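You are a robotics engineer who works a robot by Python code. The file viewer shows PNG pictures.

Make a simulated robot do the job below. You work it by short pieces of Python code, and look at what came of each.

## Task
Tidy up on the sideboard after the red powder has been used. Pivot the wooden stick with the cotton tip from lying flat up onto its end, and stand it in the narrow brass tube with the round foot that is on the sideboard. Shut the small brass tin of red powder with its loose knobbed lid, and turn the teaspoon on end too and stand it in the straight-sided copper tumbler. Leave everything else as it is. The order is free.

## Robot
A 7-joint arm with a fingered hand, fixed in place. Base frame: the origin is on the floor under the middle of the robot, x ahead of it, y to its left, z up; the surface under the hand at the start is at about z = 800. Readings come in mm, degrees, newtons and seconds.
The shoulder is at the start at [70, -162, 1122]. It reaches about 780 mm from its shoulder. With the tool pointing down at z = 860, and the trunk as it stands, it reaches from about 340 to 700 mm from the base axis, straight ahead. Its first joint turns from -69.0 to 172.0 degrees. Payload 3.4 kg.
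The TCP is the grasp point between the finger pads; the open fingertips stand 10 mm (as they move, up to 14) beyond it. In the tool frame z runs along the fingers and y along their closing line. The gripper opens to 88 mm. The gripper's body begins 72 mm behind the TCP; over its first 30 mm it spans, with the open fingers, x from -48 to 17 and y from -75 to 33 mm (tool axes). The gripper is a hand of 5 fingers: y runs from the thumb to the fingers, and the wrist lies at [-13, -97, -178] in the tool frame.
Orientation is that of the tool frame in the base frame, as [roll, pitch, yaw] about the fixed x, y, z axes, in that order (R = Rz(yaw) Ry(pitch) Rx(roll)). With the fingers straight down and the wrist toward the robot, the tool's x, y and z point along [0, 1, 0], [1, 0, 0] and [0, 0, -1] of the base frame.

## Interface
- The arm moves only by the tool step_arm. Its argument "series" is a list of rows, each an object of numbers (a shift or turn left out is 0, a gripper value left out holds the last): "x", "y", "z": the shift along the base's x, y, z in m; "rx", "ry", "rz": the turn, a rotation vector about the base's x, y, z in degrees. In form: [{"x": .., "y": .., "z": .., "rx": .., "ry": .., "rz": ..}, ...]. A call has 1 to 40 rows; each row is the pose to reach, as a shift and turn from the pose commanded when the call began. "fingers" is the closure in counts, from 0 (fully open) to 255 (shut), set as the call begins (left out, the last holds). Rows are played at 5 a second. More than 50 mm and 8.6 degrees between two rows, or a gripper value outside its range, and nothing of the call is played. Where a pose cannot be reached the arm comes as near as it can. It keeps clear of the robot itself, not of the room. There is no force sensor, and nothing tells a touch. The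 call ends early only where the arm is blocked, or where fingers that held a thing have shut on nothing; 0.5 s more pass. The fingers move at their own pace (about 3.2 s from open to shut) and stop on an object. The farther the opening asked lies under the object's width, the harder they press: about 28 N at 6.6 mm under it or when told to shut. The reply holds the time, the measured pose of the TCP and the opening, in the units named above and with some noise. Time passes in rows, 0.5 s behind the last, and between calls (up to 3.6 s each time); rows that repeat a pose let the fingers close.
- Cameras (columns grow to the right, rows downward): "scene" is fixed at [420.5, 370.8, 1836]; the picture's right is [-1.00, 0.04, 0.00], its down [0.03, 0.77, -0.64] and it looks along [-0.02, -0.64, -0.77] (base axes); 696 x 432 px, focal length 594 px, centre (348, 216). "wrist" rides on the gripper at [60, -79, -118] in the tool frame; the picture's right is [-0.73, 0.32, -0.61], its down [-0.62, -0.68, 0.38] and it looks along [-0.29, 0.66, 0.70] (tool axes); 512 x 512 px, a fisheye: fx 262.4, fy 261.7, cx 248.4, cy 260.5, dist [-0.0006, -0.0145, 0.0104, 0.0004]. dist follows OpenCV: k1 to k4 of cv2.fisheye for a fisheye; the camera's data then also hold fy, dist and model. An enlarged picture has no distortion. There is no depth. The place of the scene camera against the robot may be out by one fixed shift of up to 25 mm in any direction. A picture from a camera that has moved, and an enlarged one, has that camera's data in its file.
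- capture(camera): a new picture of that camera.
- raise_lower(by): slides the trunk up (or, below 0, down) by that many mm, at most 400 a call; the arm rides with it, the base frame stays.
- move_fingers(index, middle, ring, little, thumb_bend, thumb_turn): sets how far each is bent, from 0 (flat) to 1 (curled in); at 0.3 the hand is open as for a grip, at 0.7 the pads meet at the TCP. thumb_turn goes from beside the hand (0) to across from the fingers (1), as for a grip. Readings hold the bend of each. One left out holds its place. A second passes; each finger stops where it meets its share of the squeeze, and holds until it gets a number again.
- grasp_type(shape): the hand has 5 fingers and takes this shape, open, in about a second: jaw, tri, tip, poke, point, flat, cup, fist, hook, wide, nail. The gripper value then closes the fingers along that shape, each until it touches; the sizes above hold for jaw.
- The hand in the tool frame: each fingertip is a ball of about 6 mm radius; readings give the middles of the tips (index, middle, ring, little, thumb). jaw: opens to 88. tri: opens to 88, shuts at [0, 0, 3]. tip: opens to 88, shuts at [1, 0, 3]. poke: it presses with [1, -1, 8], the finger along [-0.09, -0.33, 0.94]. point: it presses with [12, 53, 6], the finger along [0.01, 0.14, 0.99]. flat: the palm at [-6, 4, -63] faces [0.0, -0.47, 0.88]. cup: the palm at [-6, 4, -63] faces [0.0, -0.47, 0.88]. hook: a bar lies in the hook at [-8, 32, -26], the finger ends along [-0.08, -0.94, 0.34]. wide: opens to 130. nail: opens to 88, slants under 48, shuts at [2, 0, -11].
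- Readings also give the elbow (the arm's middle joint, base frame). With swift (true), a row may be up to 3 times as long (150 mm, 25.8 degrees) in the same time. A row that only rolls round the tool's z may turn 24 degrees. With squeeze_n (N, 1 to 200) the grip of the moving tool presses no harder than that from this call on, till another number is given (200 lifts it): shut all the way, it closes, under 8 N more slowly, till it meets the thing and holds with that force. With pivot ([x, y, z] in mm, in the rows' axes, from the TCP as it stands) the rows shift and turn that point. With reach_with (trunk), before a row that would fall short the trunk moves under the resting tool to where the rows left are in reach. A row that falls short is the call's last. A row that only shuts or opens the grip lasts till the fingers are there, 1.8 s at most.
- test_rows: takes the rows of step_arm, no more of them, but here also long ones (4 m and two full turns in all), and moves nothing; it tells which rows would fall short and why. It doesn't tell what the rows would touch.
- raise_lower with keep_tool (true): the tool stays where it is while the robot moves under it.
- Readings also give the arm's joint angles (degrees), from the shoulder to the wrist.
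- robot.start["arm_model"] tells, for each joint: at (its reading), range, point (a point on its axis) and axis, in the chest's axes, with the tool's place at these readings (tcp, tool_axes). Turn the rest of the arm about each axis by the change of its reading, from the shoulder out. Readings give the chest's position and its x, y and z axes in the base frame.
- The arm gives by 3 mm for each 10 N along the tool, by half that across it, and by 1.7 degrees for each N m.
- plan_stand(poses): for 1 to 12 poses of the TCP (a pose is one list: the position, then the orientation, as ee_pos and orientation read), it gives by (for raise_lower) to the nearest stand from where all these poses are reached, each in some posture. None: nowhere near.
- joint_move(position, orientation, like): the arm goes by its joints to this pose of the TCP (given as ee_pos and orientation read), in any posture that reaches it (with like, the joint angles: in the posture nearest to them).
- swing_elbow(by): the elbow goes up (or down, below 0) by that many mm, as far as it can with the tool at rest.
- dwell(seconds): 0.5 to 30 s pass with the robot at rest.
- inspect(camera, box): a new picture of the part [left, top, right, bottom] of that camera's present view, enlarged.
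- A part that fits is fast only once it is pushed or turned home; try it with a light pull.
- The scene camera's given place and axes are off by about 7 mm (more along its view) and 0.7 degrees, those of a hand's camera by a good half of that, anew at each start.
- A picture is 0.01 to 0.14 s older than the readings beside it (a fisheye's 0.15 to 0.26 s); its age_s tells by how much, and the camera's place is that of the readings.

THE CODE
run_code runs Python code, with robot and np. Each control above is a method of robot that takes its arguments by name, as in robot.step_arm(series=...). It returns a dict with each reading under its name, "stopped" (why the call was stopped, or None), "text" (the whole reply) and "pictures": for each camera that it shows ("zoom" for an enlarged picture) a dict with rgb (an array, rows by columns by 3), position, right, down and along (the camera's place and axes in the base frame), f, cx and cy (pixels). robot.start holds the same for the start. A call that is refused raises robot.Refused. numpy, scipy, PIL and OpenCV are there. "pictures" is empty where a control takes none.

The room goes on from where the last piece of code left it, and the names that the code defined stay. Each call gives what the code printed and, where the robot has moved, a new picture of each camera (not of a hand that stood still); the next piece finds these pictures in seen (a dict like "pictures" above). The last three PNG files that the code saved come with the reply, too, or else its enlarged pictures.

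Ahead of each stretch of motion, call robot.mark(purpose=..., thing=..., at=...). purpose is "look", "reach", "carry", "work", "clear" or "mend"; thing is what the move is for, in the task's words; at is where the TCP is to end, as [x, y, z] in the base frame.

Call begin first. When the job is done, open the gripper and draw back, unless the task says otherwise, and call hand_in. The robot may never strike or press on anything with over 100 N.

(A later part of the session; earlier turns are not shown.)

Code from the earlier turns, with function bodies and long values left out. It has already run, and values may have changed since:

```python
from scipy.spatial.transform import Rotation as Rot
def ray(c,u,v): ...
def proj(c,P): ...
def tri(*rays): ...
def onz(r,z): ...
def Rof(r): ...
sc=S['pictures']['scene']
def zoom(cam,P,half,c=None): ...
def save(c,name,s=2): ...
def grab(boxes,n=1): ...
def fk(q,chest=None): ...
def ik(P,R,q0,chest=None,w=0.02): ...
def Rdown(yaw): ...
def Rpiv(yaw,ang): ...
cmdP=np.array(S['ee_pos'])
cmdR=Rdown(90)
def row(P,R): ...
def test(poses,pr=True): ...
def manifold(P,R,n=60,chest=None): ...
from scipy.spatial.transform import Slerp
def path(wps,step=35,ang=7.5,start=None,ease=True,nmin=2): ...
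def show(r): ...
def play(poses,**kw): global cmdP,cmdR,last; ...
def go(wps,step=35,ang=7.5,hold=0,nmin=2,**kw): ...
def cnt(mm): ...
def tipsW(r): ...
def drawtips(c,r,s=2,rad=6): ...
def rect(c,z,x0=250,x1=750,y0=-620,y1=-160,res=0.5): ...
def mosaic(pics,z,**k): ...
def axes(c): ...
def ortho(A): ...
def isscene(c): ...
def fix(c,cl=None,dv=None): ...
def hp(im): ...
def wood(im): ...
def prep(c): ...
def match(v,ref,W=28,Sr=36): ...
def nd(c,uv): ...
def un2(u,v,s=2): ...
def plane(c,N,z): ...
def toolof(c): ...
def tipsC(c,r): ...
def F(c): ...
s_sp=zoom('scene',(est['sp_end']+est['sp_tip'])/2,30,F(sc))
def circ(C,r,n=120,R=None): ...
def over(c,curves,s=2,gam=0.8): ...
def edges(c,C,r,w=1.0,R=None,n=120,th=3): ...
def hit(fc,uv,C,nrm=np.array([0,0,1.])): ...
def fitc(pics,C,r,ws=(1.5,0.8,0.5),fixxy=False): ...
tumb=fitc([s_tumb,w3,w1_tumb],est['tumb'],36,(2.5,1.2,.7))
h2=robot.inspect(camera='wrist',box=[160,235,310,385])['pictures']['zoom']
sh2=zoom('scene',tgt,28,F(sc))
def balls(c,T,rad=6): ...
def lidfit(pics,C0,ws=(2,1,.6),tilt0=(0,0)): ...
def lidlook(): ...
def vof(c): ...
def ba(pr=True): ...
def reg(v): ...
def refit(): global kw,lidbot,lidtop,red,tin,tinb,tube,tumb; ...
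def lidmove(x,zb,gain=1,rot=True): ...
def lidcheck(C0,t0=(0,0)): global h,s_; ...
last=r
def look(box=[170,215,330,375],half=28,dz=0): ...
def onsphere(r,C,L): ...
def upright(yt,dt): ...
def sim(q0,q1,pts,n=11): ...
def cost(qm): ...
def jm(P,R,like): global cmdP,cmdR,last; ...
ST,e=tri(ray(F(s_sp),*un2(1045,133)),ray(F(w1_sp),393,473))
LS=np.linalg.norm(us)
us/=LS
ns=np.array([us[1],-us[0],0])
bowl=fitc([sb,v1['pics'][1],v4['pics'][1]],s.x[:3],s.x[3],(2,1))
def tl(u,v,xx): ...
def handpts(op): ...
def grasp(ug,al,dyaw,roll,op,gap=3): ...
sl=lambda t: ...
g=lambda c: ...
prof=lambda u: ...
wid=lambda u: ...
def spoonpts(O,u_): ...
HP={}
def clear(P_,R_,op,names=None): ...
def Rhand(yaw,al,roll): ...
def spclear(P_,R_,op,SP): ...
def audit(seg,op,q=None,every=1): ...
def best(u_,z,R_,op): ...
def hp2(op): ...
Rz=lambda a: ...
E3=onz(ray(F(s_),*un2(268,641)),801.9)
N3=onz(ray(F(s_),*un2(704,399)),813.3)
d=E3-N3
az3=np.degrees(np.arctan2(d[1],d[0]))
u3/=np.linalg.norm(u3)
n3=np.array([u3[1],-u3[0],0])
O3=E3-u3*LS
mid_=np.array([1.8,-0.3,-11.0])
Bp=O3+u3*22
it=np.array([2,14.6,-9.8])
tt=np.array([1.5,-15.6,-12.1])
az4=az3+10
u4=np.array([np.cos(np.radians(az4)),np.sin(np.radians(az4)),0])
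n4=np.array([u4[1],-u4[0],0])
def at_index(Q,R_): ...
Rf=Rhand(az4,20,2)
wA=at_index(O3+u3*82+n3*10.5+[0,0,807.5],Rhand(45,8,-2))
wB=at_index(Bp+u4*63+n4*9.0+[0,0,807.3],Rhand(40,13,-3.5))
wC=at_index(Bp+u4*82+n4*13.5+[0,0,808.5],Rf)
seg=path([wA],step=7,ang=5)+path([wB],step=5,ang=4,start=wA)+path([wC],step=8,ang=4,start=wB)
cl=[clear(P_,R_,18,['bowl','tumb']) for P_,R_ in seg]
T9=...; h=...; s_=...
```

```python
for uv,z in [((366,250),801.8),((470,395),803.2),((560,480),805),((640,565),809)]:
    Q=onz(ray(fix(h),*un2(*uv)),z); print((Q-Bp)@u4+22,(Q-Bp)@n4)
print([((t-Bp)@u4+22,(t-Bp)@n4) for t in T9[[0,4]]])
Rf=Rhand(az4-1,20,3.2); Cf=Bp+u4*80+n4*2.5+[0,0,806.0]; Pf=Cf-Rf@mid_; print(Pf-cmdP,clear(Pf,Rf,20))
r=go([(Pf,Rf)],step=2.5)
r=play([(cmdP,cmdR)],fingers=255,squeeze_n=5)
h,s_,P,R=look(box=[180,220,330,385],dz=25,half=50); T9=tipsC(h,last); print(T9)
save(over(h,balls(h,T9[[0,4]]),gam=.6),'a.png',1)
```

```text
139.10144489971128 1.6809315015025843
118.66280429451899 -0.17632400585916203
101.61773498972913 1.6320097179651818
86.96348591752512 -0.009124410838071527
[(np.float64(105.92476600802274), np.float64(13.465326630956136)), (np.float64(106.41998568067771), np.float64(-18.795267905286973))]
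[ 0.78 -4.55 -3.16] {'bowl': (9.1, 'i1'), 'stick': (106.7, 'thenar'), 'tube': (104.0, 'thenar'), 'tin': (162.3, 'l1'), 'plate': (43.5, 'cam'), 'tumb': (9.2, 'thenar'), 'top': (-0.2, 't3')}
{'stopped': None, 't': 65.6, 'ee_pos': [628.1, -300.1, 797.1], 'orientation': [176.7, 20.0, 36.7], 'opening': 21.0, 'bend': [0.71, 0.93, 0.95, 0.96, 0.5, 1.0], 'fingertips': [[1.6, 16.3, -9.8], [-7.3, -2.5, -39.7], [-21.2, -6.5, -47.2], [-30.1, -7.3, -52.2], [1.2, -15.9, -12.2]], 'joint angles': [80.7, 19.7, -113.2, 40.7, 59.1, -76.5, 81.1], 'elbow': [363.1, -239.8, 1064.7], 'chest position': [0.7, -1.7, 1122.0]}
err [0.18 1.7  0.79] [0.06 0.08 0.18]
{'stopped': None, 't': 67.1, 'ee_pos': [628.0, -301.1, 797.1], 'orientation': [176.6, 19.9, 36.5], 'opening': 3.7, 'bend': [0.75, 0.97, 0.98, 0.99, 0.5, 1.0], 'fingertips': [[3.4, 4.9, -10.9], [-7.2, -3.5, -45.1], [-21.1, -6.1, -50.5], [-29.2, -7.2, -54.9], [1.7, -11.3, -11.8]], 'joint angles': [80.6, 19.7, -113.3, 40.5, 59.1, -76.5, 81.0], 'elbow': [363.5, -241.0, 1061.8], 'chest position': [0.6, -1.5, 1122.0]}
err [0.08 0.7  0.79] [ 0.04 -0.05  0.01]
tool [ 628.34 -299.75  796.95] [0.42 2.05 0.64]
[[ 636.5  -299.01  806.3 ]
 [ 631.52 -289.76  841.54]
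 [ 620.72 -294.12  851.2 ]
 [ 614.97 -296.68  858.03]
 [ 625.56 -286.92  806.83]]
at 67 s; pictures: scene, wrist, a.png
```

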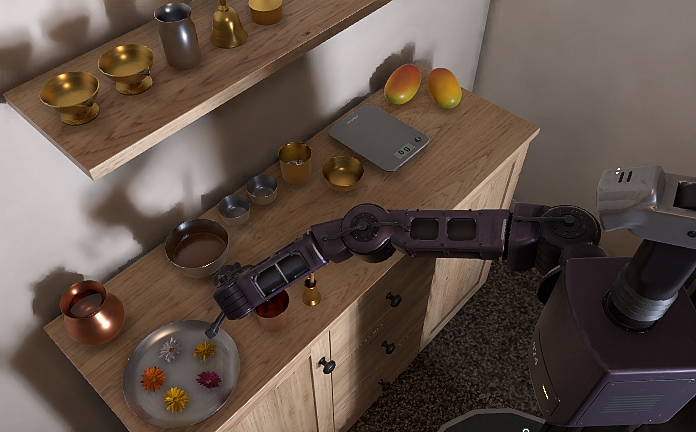

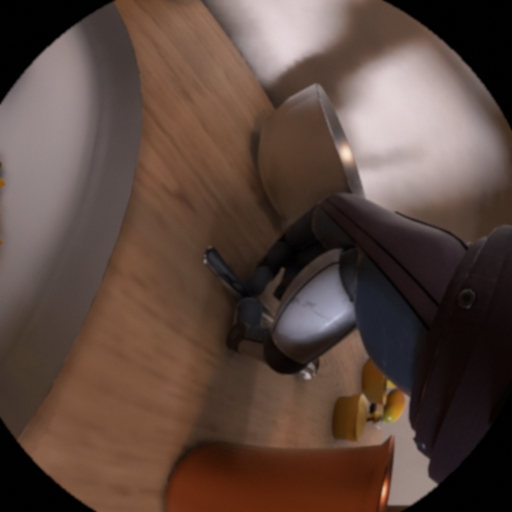

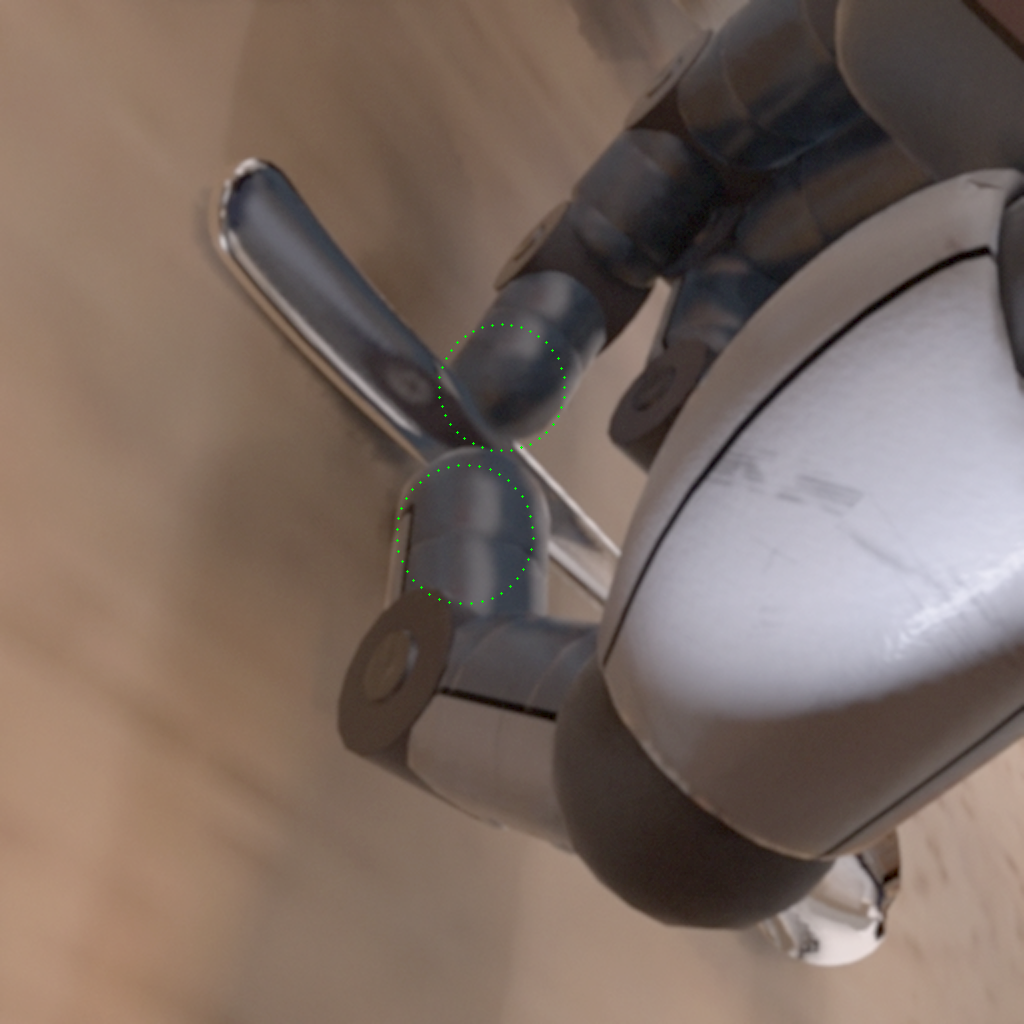

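```python
robot.mark(purpose='carry',thing='teaspoon',at=[580,-220,900])
p=cmdP.copy(); R_=cmdR.copy()
seg=[(p+[0,0,dz],R_) for dz in (2,7,14,22,28,31)]
print([clear(*s,4,['bowl','tumb']) for s in seg[1::2]]); test(seg)
r=play(seg)
h,s_,P,R=look(box=[180,220,340,410],dz=25,half=50); T9=tipsC(h,last); print(T9)
save(over(h,balls(h,T9[[0,4]]),gam=.6),'a.png',1)
```

```text
[{'bowl': (14.8, 'i1'), 'tumb': (14.8, 'thenar')}, {'bowl': (14.8, 'i1'), 'tumb': (27.2, 'thenar')}, {'bowl': (14.8, 'i1'), 'tumb': (26.4, 't1')}]
every row is in reach
{'stopped': 'stopped in row 6: the held thing left the tool; the commanded pose is now the measured one', 't': 68.8, 'ee_pos': [628.6, -301.8, 826.8], 'orientation': [176.6, 19.9, 36.5], 'opening': 0.0, 'bend': [0.77, 0.98, 1.0, 1.0, 0.52, 1.0], 'fingertips': [[3.8, 2.8, -11.6], [-7.1, -3.2, -46.8], [-21.8, -5.3, -52.2], [-29.7, -6.3, -56.9], [2.3, -6.5, -11.7]], 'joint angles': [86.2, 21.7, -117.6, 46.6, 63.1, -78.4, 82.2], 'elbow': [367.1, -250.4, 1091.7], 'chest position': [0.9, -1.8, 1121.9]}
err [ 0.68 -0.   -0.51] [ 0.04 -0.05  0.01]
t: 68.8
ee_pos: [628.6, -301.8, 826.8]
orientation: [176.6, 19.9, 36.5]
opening: 0.0
shape: nail
bend: [0.77, 0.98, 1.0, 1.0, 0.52, 1.0]
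fingertips: [[3.8, 2.8, -11.6], [-7.1, -3.2, -46.8], [-21.8, -5.3, -52.2], [-29.7, -6.3, -56.9], [2.3, -6.5, -11.7]]
joint angles: [86.2, 21.7, -117.6, 46.6, 63.1, -78.4, 82.2]
elbow: [367.1, -250.4, 1091.7]
joints allow a turn about the tool's z of: [10.0, -90.0]
trunk travel left (down, up): [-609.0, 331.0]
chest position: [0.9, -1.8, 1121.9]
chest axes: [[1.0, 0.0, -0.0013], [0.0, 1.0, 0.0015], [0.0013, -0.0015, 1.0]]
stopped in row 6: the held thing left the tool; the commanded pose is now the measured one
tool [ 629.36 -301.18  827.49] [1.44 0.61 0.18]
[[ 636.7  -298.38  837.24]
 [ 633.2  -290.94  873.66]
 [ 622.09 -296.14  883.62]
 [ 616.62 -298.58  890.66]
 [ 629.93 -291.84  837.33]]
at 69 s; pictures: scene, wrist, a.png
```

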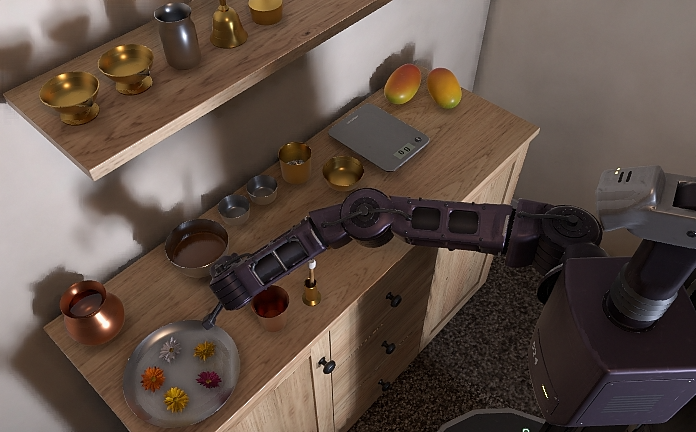

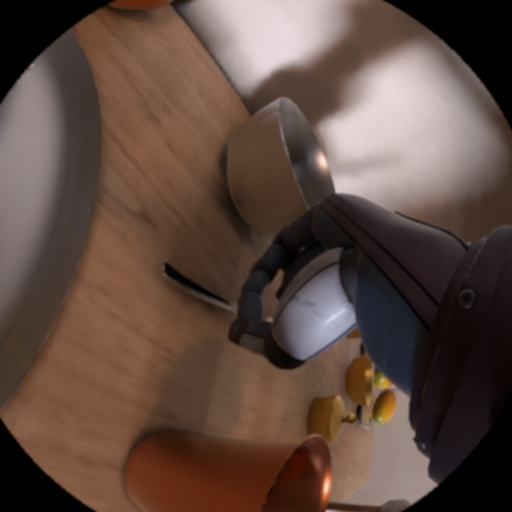

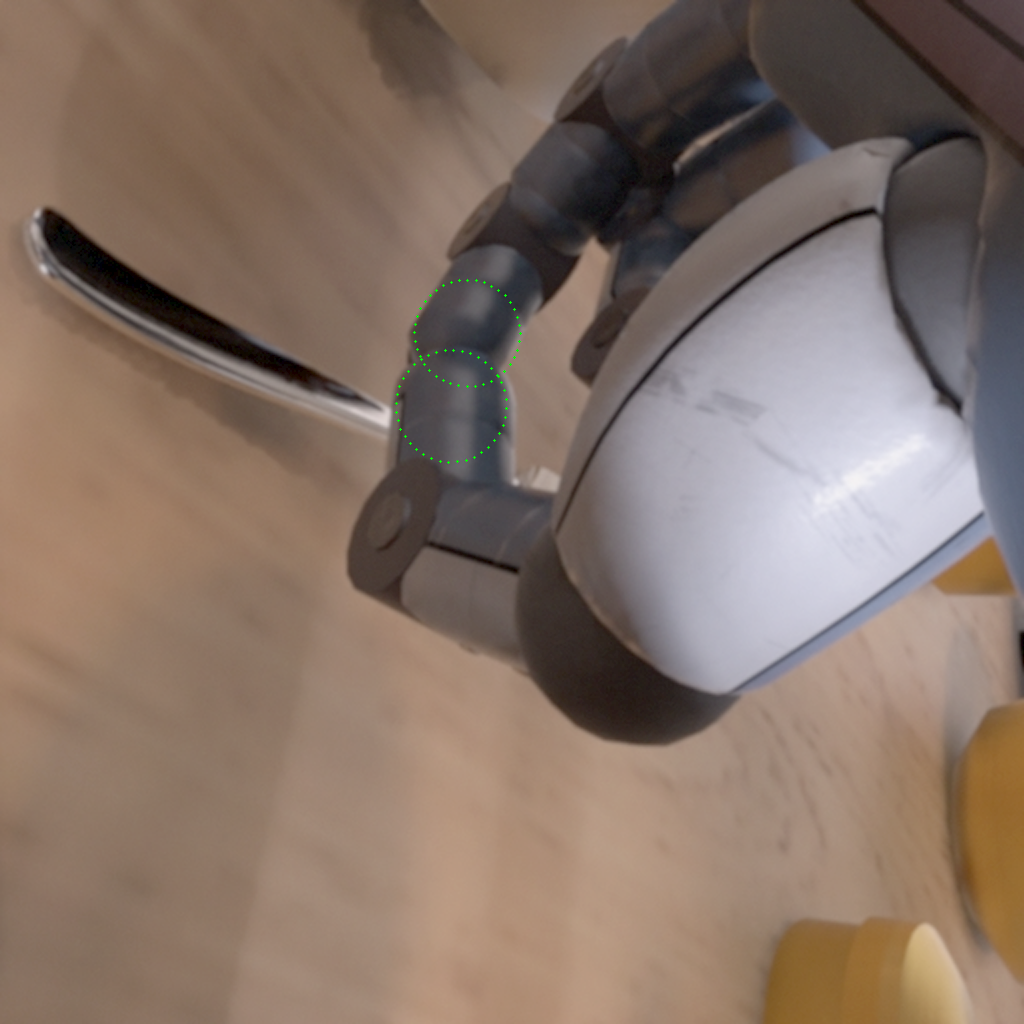

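```python
cmdP=np.array(last['ee_pos']); cmdR=Rof(last)
v11=grab([[20,60,200,240],[110,20,260,170],[60,200,220,360],[40,300,220,480],[170,330,320,480],[110,150,270,310]]); v11['read']=last; reg(v11)
for uv,z in [((35,232),801.8),((120,293),801.8),((200,338),803),((290,381),805.5),((380,418),809.5)]:
    Q=onz(ray(F(h),*un2(*uv)),z); print((Q-Bp)@u4+22,(Q-Bp)@n4)
hz=robot.inspect(camera='wrist',box=[158,245,245,332])['pictures']['zoom']; save(over(hz,[],gam=.7),'a.png',1)
# shape of the three-finger hand from the picture at the lid
P2,R2=toolof(h2)
for n,(u,v,xx) in dict(iPIP=(436,365,13),iDIP=(483,453,13),mPIP=(393,262,-1),tIP=(888,460,7),tMCP=(940,305,0)).items():
    Q=hit(F(sh2),np.array([un2(u,v)]),P2+R2[:,0]*xx,R2[:,0])[0]; print(n,R2.T@(Q-P2))
cs=[np.array([ST*[1,1,0]+us*a+ns*s*wid(a)/2+[0,0,prof(a)+dz] for a in np.arange(50,139,5)]) for s,dz in ((1,0.9),(-1,0.9),(-1,-1.3))]
save(over(s_sp,cs,s=3)[380:1180,420:1320],'b.png',1.3)
```

```text
15 [-1.02 -2.52  0.  ]
dv [-0.31 -0.12 -1.89 -0.06  0.07 -0.09] 0.053685157290573216
139.00700846465327 -2.9672735007970688
126.09313444940001 -0.3877488642438845
114.04500449741795 2.7155312312127218
100.17640605214041 6.6752162491141185
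86.25419338548518 10.763777244740407
iPIP [ 13.    32.67 -24.9 ]
iDIP [13.   26.79 -6.44]
mPIP [ -1.    42.15 -26.96]
tIP [  7.   -28.23 -13.26]
tMCP [  0.   -33.75 -40.66]
at 69 s; pictures: a.png, b.png
```

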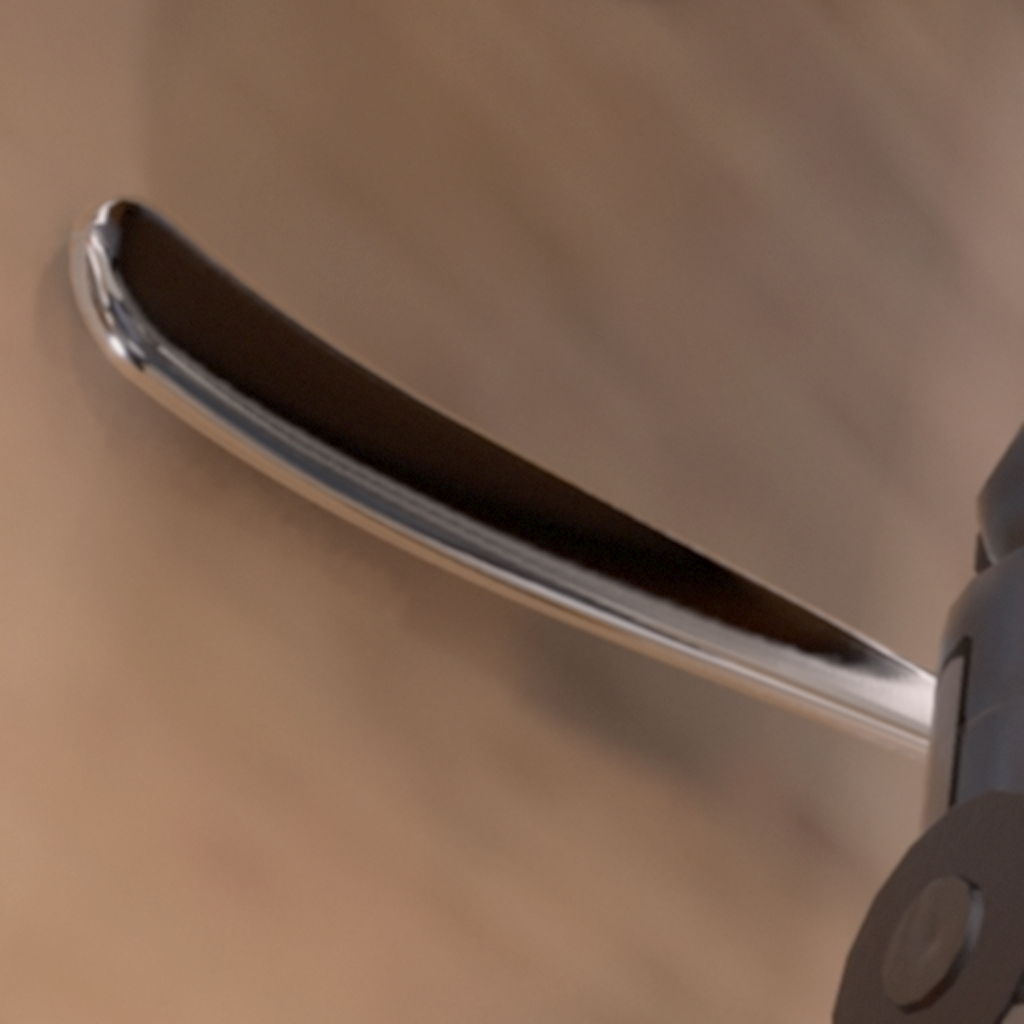

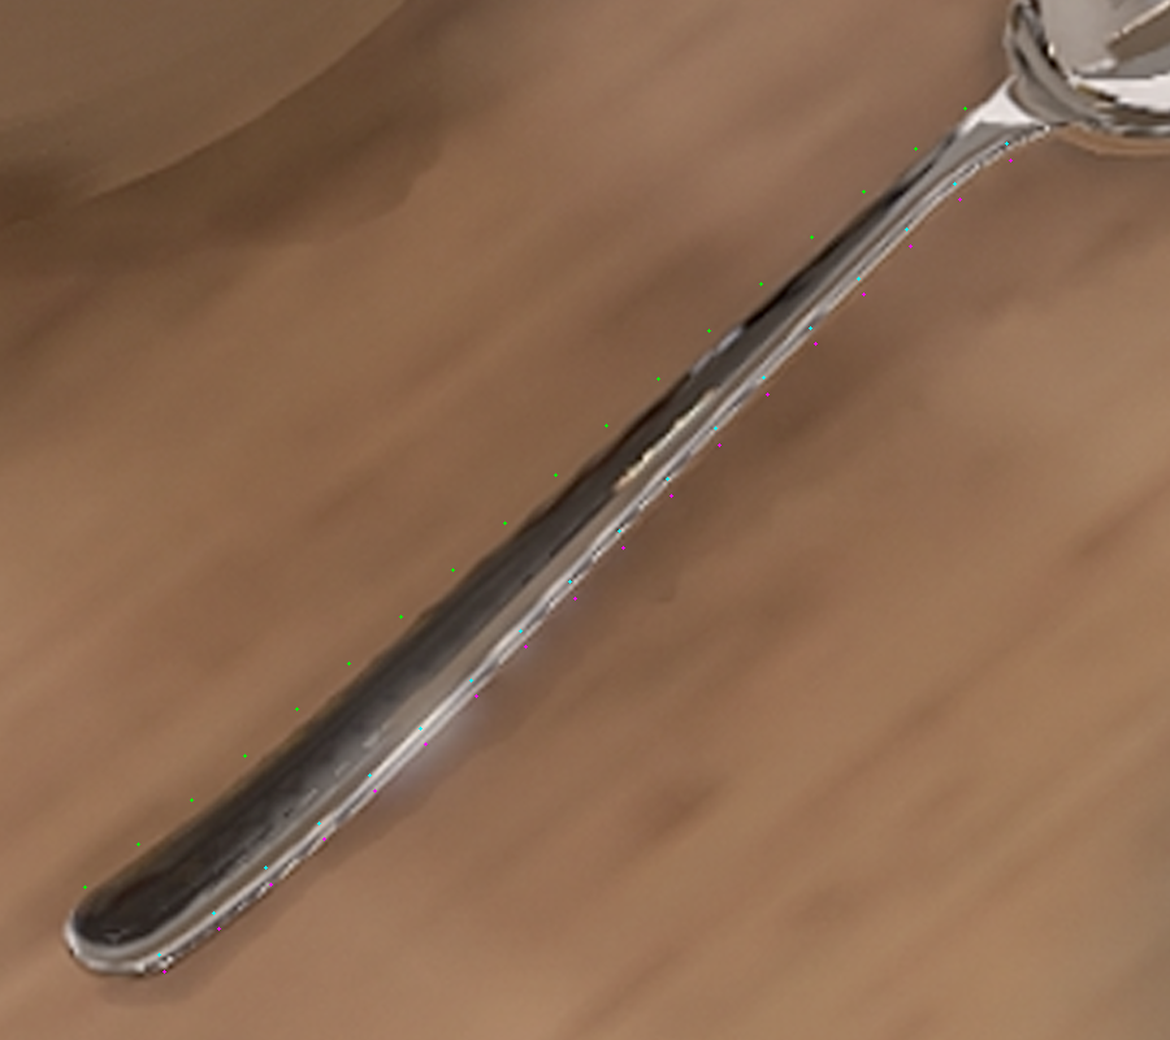

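```python
def tripts(op):
    Q,rad,nm=hp2(10); keep=[i for i,n in enumerate(nm) if n not in('i1','i2','i3','m1','m2','m3','t1','t2','t3')]
    out=[(Q[i],rad[i],nm[i]) for i in keep]; d=(op-26)/2
    def cap(a,b,r,name):
        for t in np.linspace(0,1,5): out.append((np.array(a)*(1-t)+np.array(b)*t,r,name))
    for x,py,pz,dy,n in ((7,32.7,-24.9,26.8,'i'),(-7,42.2,-27,30,'m')):
        tip=[x,19.5+d,2.8]; dip=[x,dy+d*.85,-6.5]; pip=[x,py+d*.55,pz-d*.3]
        cap(tip,dip,6,n+'3');cap(dip,pip,7,n+'2');cap(pip,[x,27,-68],7.5,n+'1')
    cap([0,-20.5-d,3],[0,-28.2-d*.9,-13.3],6.7,'t3');cap([0,-28.2-d*.9,-13.3],[0,-33.8-d*.55,-40.7],8,'t2');cap([0,-33.8-d*.55,-40.7],[0,-22,-88],13,'t1')
    return np.array([o[0] for o in out]),np.array([o[1] for o in out]),[o[2] for o in out]
for op_ in (4,10,14,16,20,30,50,70,88): HP['t%d'%op_]=tripts(op_)
G5=Bp+u4*64+n4*10.8; R5=Rhand(53,12,0); P5=G5+[-2,2,878]
print(P5,clear(P5,R5,'t88'),clear(G5+[0,0,810],R5,'t14'))
seg=path([(P5,R5)],step=18,ang=6); audit(seg,2); r=test(seg+[(G5+[0,0,810],R5)])
if 'every row' in r['text']:
    robot.mark(purpose='mend',thing='teaspoon',at=(G5+[0,0,810]).round(1).tolist())
    r=play(seg,fingers=cnt(20))
    r=robot.grasp_type(shape='tri'); show(r); last=r
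    v12=grab([[20,60,200,240],[110,20,260,170],[60,200,220,360],[40,300,220,480],[170,330,320,480],[110,150,270,310],[260,350,420,510]]); v12['read']=last; reg(v12)
    h,s_,P,R=look(box=[120,230,300,410],dz=-60,half=45)
    save(over(h,[]),'a.png',1); save(over(s_,[circ(tumb[:3],tumb[3]),circ(bowl[:3],bowl[3])]),'b.png',1)
```

```text
[ 622.41 -312.27  878.  ] {'bowl': (6.9, 'i3'), 'stick': (90.2, 't2'), 'tube': (85.6, 't3'), 'tin': (160.8, 'l2'), 'plate': (105.2, 't3'), 'tumb': (11.4, 't3'), 'top': (68.4, 'i3')} {'bowl': (5.4, 'm1'), 'stick': (69.1, 'wrist'), 'tube': (91.5, 'flange'), 'tin': (145.0, 'l2'), 'plate': (78.1, 'cam'), 'tumb': (21.9, 'thenar'), 'top': (0.4, 'i3')}
0 [ 628. -303.  835.] [  88.   25. -117.   52.   63.  -77.   82.] 0.0 bowl (15.0, 'i1') top (38.9, 't3') forearm-stick 143
1 [ 626. -307.  852.] [  91.   31. -117.   61.   62.  -75.   81.] 0.0 bowl (22.3, 'i1') top (56.7, 'i3') forearm-stick 151
2 [ 623. -311.  870.] [  94.   36. -116.   68.   61.  -72.   79.] 0.0 tumb (34.9, 't2') top (74.5, 'i3') forearm-stick 159
3 [ 622. -312.  878.] [  96.   38. -116.   71.   61.  -70.   77.] 0.0 tumb (38.5, 't2') top (82.5, 'i3') forearm-stick 164
every row is in reach
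{'stopped': None, 't': 70.1, 'ee_pos': [621.1, -311.4, 880.5], 'orientation': [179.8, 12.2, 53.0], 'opening': 20.2, 'bend': [0.71, 0.93, 0.95, 0.96, 0.5, 1.0], 'fingertips': [[2.2, 16.0, -10.5], [-7.3, -3.5, -40.4], [-21.1, -5.8, -46.8], [-31.3, -6.9, -52.0], [2.2, -17.2, -11.0]], 'joint angles': [97.8, 37.3, -119.6, 71.3, 62.8, -68.7, 78.2], 'elbow': [330.8, -327.1, 1143.9], 'chest position': [1.6, -1.9, 1122.8]}
err [-1.31  0.87  2.5 ] [-0.28 -0.04  0.04]
{'stopped': None, 't': 71.0, 'ee_pos': [621.1, -311.3, 880.6], 'orientation': [179.9, 12.0, 52.9], 'opening': 86.6, 'bend': [0.31, 0.33, 0.95, 0.96, 0.33, 0.97], 'fingertips': [[7.1, 48.9, 2.9], [-8.1, 46.3, 4.5], [-20.6, -6.2, -46.0], [-31.3, -6.9, -52.0], [1.5, -49.5, 1.7]], 'joint angles': [97.8, 37.3, -119.6, 71.2, 62.8, -68.8, 78.2], 'elbow': [330.8, -327.1, 1143.9], 'chest position': [1.6, -1.9, 1122.8]}
64 [ 0.18 -1.03  0.  ]
dv [-0.62 -0.42 -1.23 -0.08 -0.05 -0.13] 0.09398615100997178
tool [ 622.54 -310.62  880.41] [0.14 1.66 2.41]
at 71 s; pictures: scene, wrist, a.png, b.png
```

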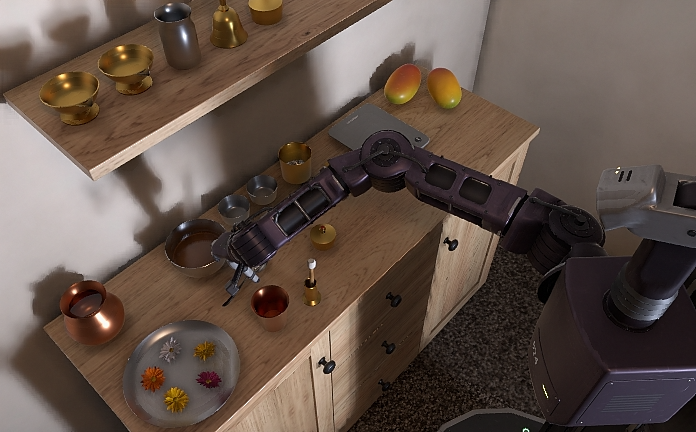

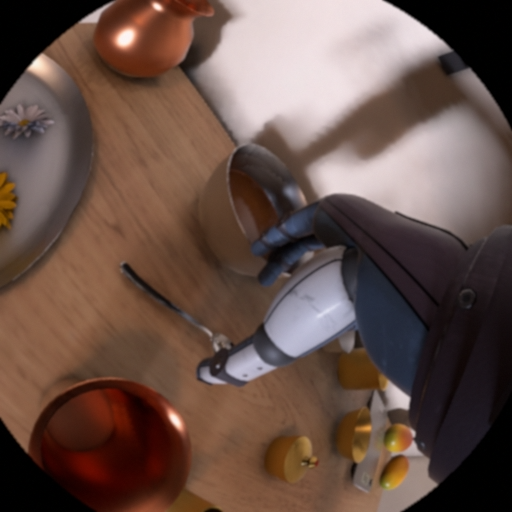

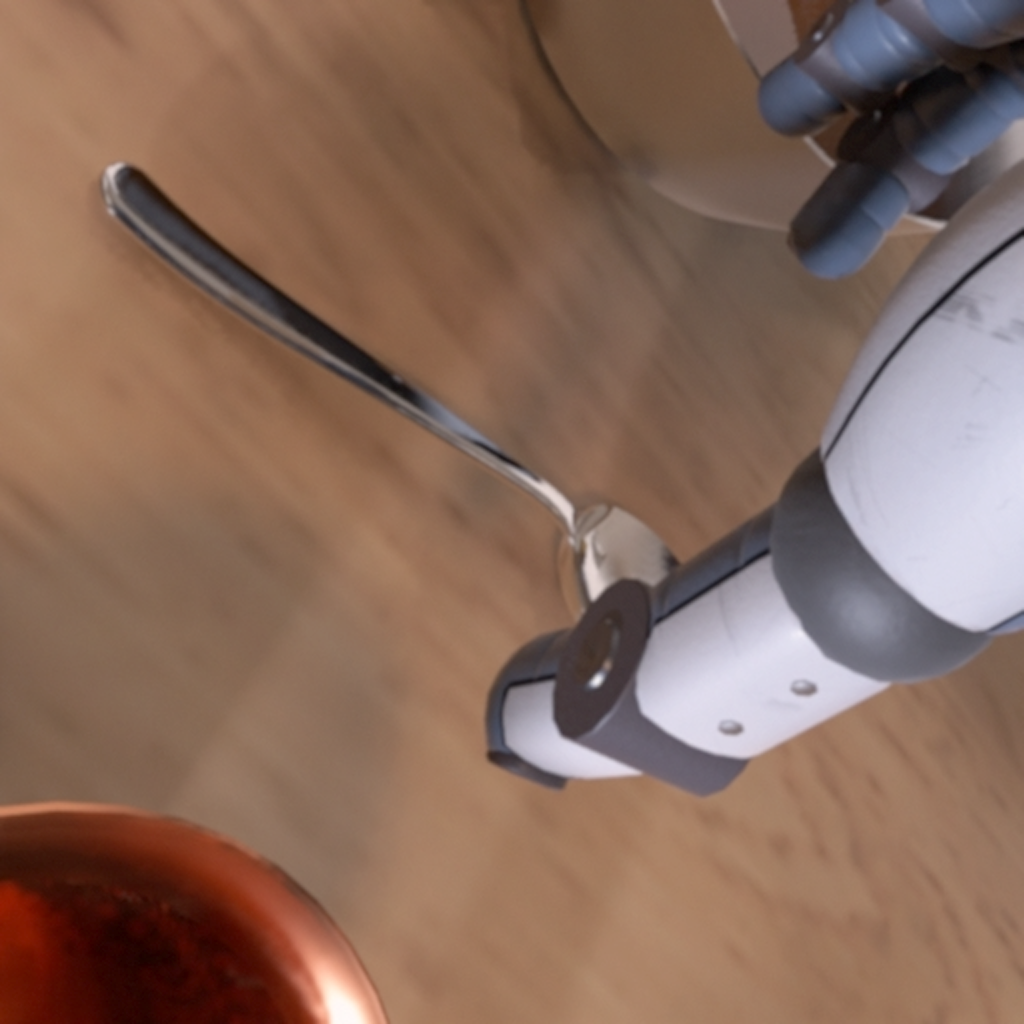

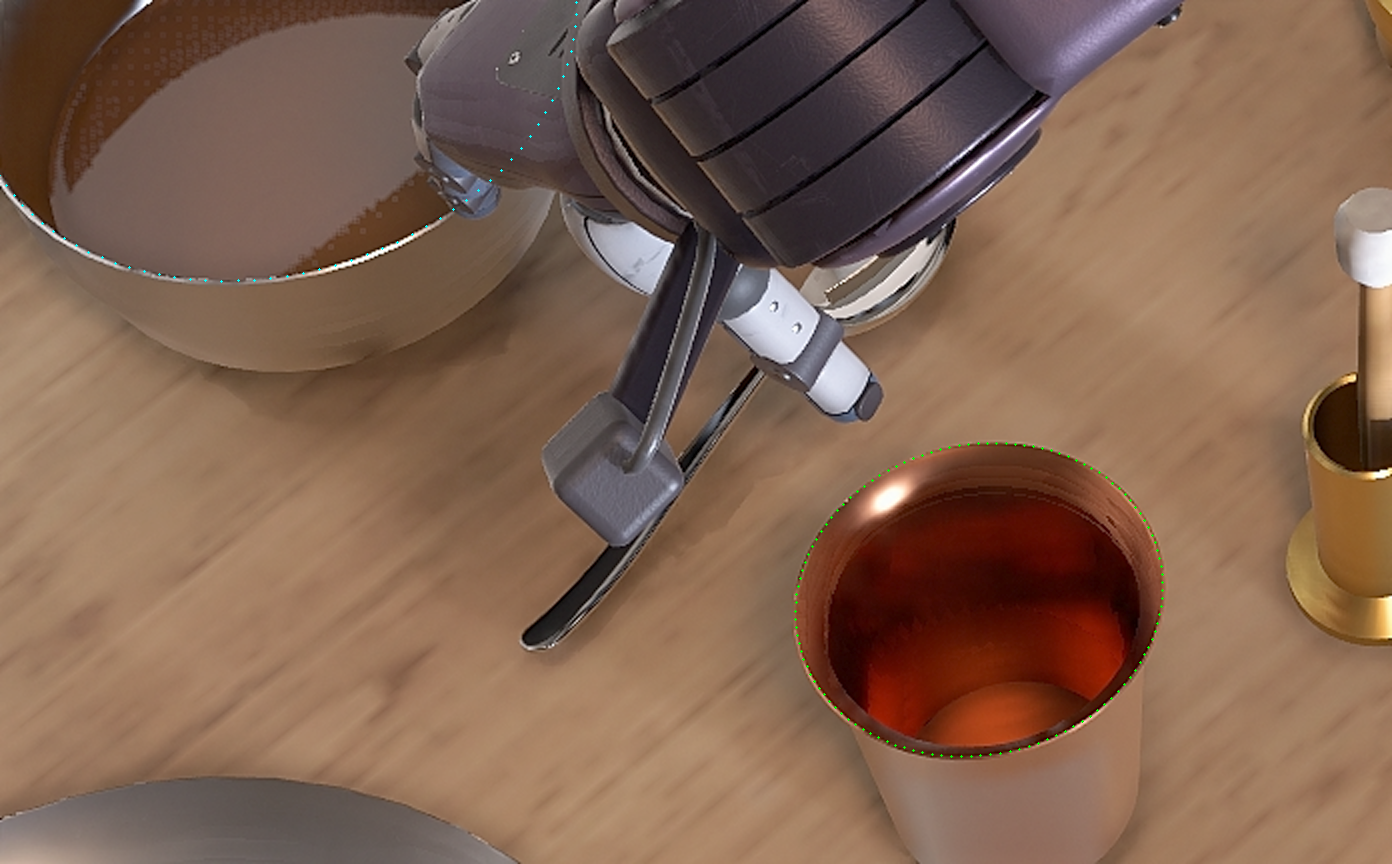

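```python
E5,e=tri(ray(F(h),*un2(108,178)),ray(F(s_),*un2(528,645))); print(E5,e,onz(ray(F(s_),*un2(528,645)),802.2),onz(ray(F(h),*un2(108,178)),802.2))
N5=onsphere(ray(F(h),*un2(577,530)),E5,93.8); print(N5)
hz=robot.inspect(camera='wrist',box=[116,255,236,375])['pictures']['zoom']; sz=zoom('scene',(E5+N5)/2+[-12,-16,0],29,F(sc))
save(over(hz,[],gam=.8),'a.png',1); save(over(sz,[],gam=.8),'b.png',1)
print(F(h)['position'])
```

```text
[ 657.05 -269.44  803.55] [array([ 0.34, -0.1 ,  0.14]), array([-0.34,  0.1 , -0.14])] [ 657.71 -270.46  802.2 ] [ 657.06 -269.81  802.2 ]
[ 602.06 -345.1   810.68]
[ 606.38 -202.4   977.84]
at 71 s; pictures: a.png, b.png
```

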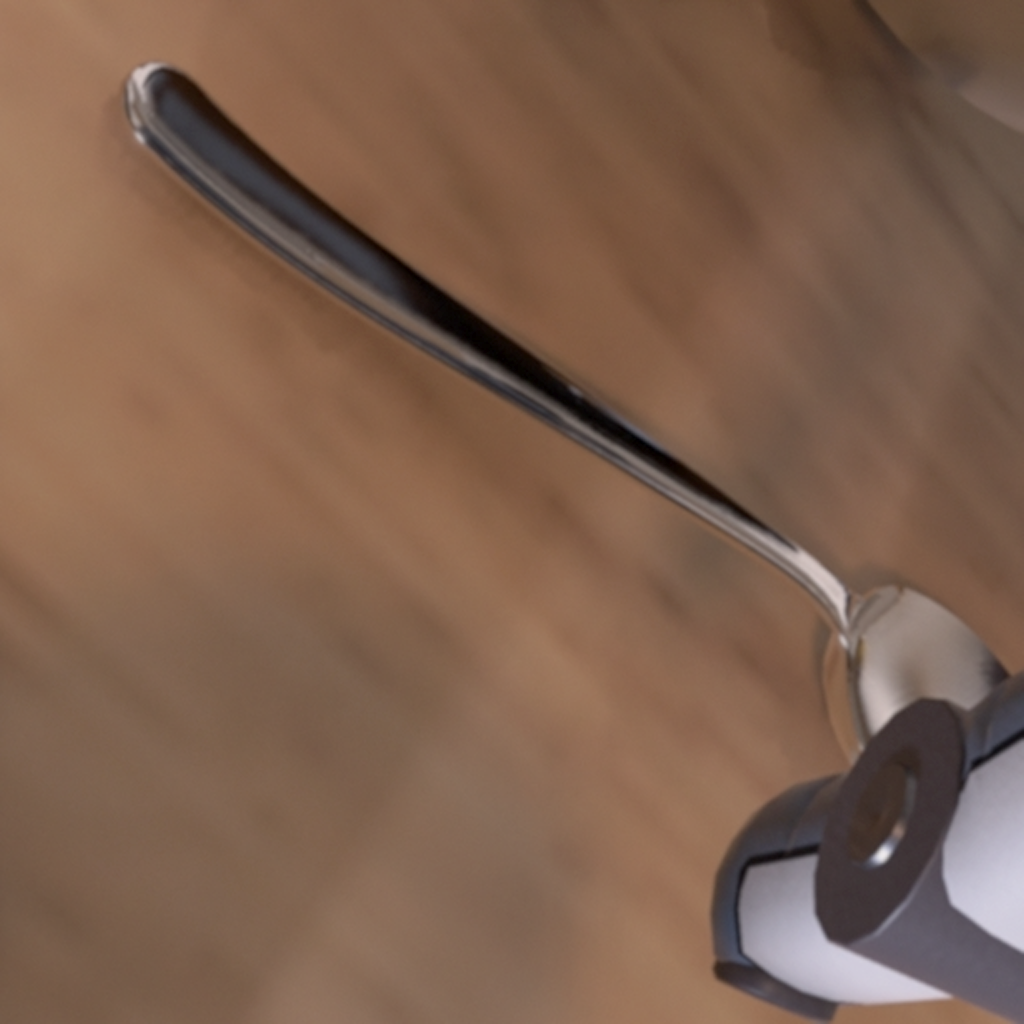

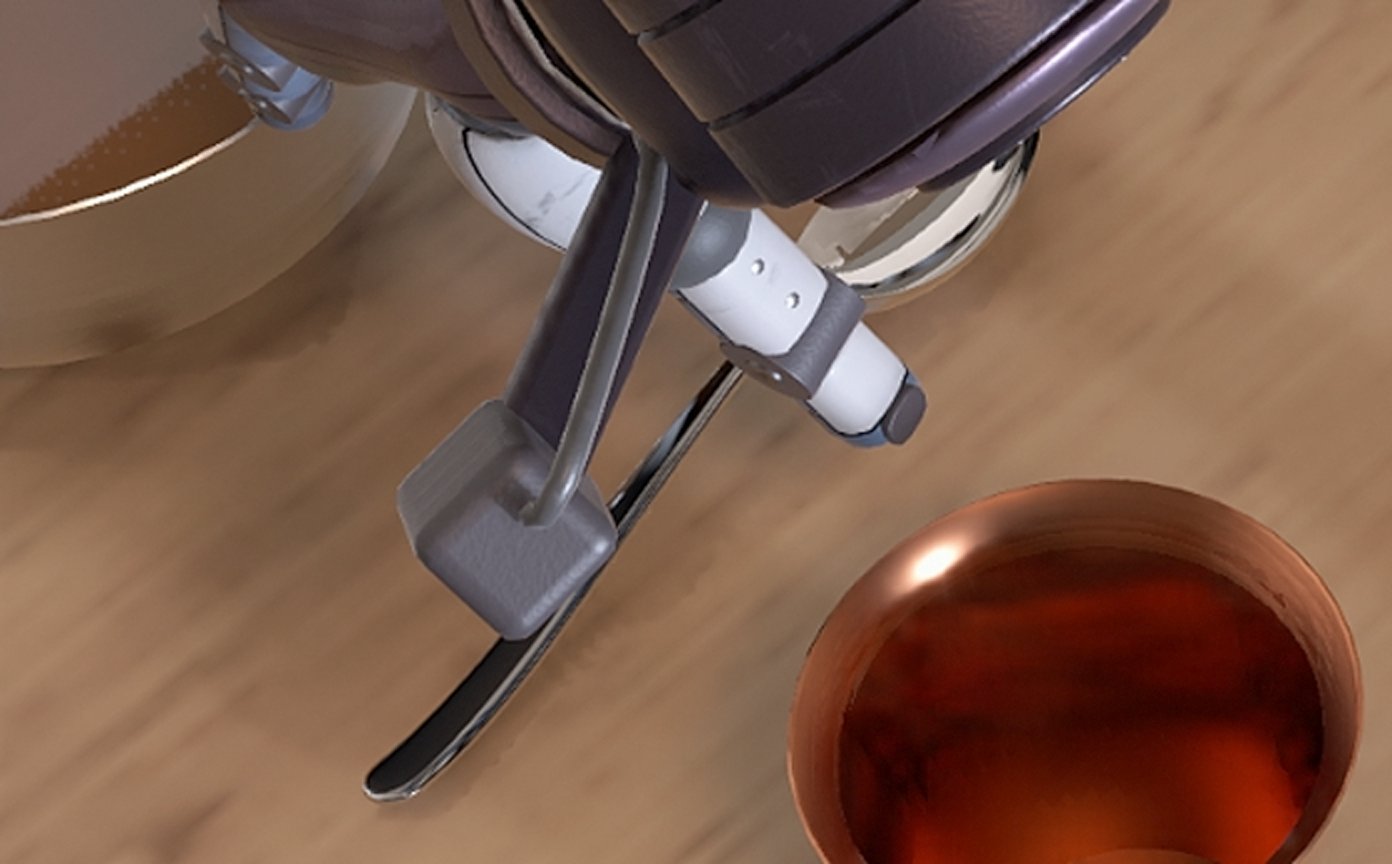

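```python
E5=np.array([657.3,-270,802.3]); 
pts=[(215,175),(330,257),(450,337),(560,402),(680,478),(780,548)]
u5=np.array([np.cos(np.radians(54)),np.sin(np.radians(54)),0])
Qs=[]
for uv in pts:
    z=805
    for _ in range(5): Q=onz(ray(F(hz),*un2(*uv)),z); uu=LS-(E5-Q)@u5; z=prof(uu)-.2
    Qs.append(Q); print(uu,Q)
Qs=np.array(Qs); d=Qs[1]-Qs[4]; az5=np.degrees(np.arctan2(d[1],d[0])); u5=np.r_[d[:2],0]/np.linalg.norm(d[:2]); n5=np.array([u5[1],-u5[0],0]); print(az5)
O5=Qs[2]-u5*(LS-(E5-Qs[2])@u5); O5[2]=0
R5=Rhand(az5,13,0); tp_=np.array([0,-0.5,3.0]); C5=O5+u5*90+[0,0,806.5]; Pf=C5-R5@tp_-n5*2; print(Pf,clear(Pf,R5,'t14'))
P0=cmdP.copy(); seg=[]
zs=[0,0,1,2,4,7,11,17,24,32,40,48,55,61,65,67.3]; SL5=Slerp([0,1],Rot.from_matrix([cmdR,R5]))
for i,dz in enumerate(zs):
    t=(i+1)/len(zs); op_=max(14,int(88-27*0.2*i)); key='t%d'%op_; HP[key]=tripts(op_)
    base=P0+(Pf-P0)*[t,t,0]-[0,0,dz*(P0[2]-Pf[2])/zs[-1]]
    off=-6*np.sin(np.pi*min(1,t/.9)**1.6)
    seg.append((base+n5*off,SL5(t).as_matrix())); print(i,op_,seg[-1][0].round(1),clear(*seg[-1],key,['bowl','tumb','top']))
r=test(seg)
```

```text
127.97968013752183 [ 649.48 -277.71  801.38]
114.82176284069504 [ 642.   -288.54  802.45]
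100.82064341790203 [ 634.13 -300.13  804.4 ]
88.00638662624402 [ 627.29 -311.    806.88]
73.15632372883255 [ 618.88 -323.24  810.05]
59.647461434150415 [ 610.84 -334.1   812.53]
56.32388957463374
[ 627.22 -307.8   809.42] {'bowl': (8.2, 'm1'), 'stick': (70.9, 'wrist'), 'tube': (92.8, 'flange'), 'tin': (151.8, 'l2'), 'plate': (75.6, 't1'), 'tumb': (19.5, 'thenar'), 'top': (-0.3, 'i3')}
0 88 [ 622.5 -311.8  878. ] {'bowl': (7.0, 'i3'), 'tumb': (11.2, 't3'), 'top': (68.4, 'i3')}
1 82 [ 622.3 -311.3  878. ] {'bowl': (8.8, 'i3'), 'tumb': (13.2, 't3'), 'top': (68.4, 'i3')}
2 77 [ 622.  -310.6  877. ] {'bowl': (10.3, 'i3'), 'tumb': (14.1, 't2'), 'top': (67.4, 'i3')}
3 71 [ 621.6 -309.8  876. ] {'bowl': (12.7, 'i3'), 'tumb': (14.8, 't2'), 'top': (66.3, 'i3')}
4 66 [ 621.2 -309.1  873.9] {'bowl': (14.5, 'm3'), 'tumb': (14.8, 't2'), 'top': (64.3, 'i3')}
5 61 [ 620.7 -308.3  870.9] {'bowl': (14.4, 'm2'), 'tumb': (14.7, 't2'), 'top': (61.2, 'i3')}
6 55 [ 620.3 -307.5  866.8] {'bowl': (13.9, 'm2'), 'tumb': (15.4, 't2'), 'top': (57.2, 'i3')}
7 50 [ 620.1 -306.9  860.7] {'bowl': (13.4, 'm2'), 'tumb': (16.2, 't2'), 'top': (51.0, 'i3')}
8 44 [ 620.1 -306.4  853.5] {'bowl': (13.6, 'm2'), 'tumb': (15.7, 't1'), 'top': (43.9, 'i3')}
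9 39 [ 620.5 -306.2  845.4] {'bowl': (11.7, 'm2'), 'tumb': (13.0, 't1'), 'top': (35.7, 'i3')}
10 34 [ 621.3 -306.2  837.2] {'bowl': (8.6, 'm1'), 'tumb': (13.3, 't1'), 'top': (27.6, 'i3')}
11 28 [ 622.4 -306.5  829.1] {'bowl': (8.6, 'm1'), 'tumb': (16.8, 't1'), 'top': (19.4, 'i3')}
12 23 [ 624.  -307.1  822. ] {'bowl': (8.4, 'm1'), 'tumb': (21.1, 't1'), 'top': (12.3, 'i3')}
13 17 [ 625.9 -307.9  815.8] {'bowl': (8.1, 'm1'), 'tumb': (24.6, 'thenar'), 'top': (6.2, 'i3')}
14 14 [ 626.9 -308.1  811.8] {'bowl': (8.1, 'm1'), 'tumb': (21.5, 'thenar'), 'top': (2.1, 'i3')}
15 14 [ 627.2 -307.8  809.4] {'bowl': (8.2, 'm1'), 'tumb': (19.5, 'thenar'), 'top': (-0.3, 'i3')}
every row is in reach
at 71 s; pictures: scene, wrist
```

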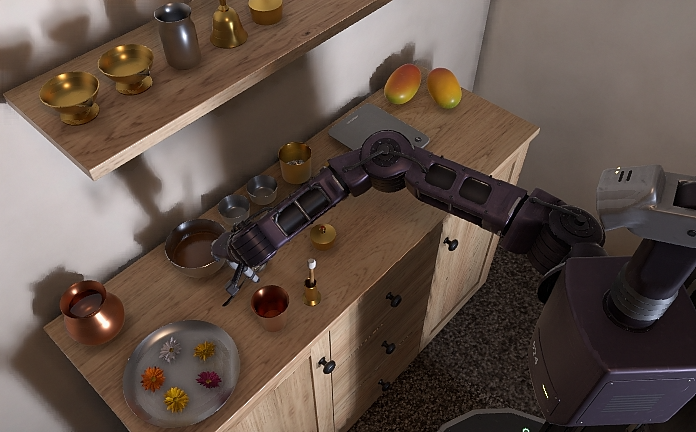

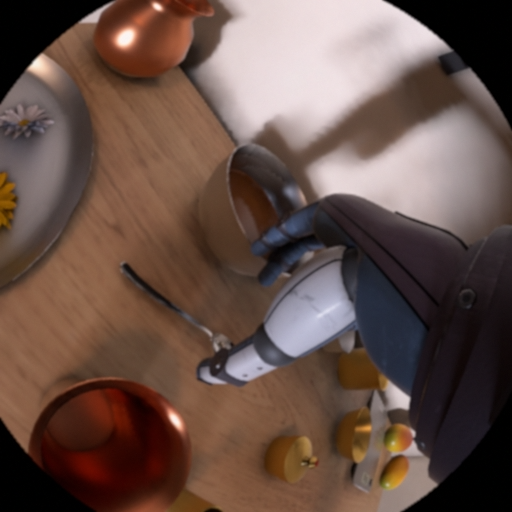

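```python
seg=[(P_+np.array([.3,-1,.5])*(i+1)/len(seg),R_) for i,(P_,R_) in enumerate(seg)]
r=play(seg,fingers=cnt(15),squeeze_n=10)
v13=grab([[20,60,200,240],[110,20,260,170],[60,200,220,360],[170,330,320,480],[110,150,270,310],[260,350,420,510]]); v13['read']=last; reg(v13)
h,s_,P,R=look(box=[170,215,320,365],dz=10,half=45); T13=tipsC(h,last); print([((t-O5)@np.c_[u5,n5,[0,0,1]]) for t in T13[[0,1,4]]])
SP=spoonpts(O5,u5)
save(over(h,[SP],gam=.65),'a.png',1); save(over(s_,[SP,circ(tumb[:3],tumb[3]),circ(bowl[:3],bowl[3])]),'b.png',1)
```

```text
{'stopped': None, 't': 74.8, 'ee_pos': [627.7, -309.5, 811.6], 'orientation': [179.7, 12.9, 56.0], 'opening': 14.9, 'bend': [0.63, 0.63, 0.95, 0.96, 0.64, 1.0], 'fingertips': [[7.1, 12.2, 4.3], [-8.3, 14.3, 3.2], [-21.1, -5.7, -46.7], [-31.3, -6.9, -52.0], [-0.1, -13.8, 2.7]], 'joint angles': [90.3, 33.7, -121.9, 64.7, 60.1, -60.9, 79.3], 'elbow': [341.3, -313.3, 1106.7], 'chest position': [2.2, -2.2, 1119.4]}
err [ 0.18 -0.7   1.68] [-0.08 -0.3  -0.26]
24 [ 1.   -0.52  0.  ]
dv [-0.57  0.21 -0.43 -0.01  0.11 -0.01] 0.08270683826316372
tool [ 627.74 -308.75  812.66] [0.22 0.05 2.73]
[array([ 96.07,  11.73, 806.95]), array([ 81.28,  13.71, 811.45]), array([ 89.56, -14.33, 809.98])]
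at 75 s; pictures: scene, wrist, a.png, b.png
```

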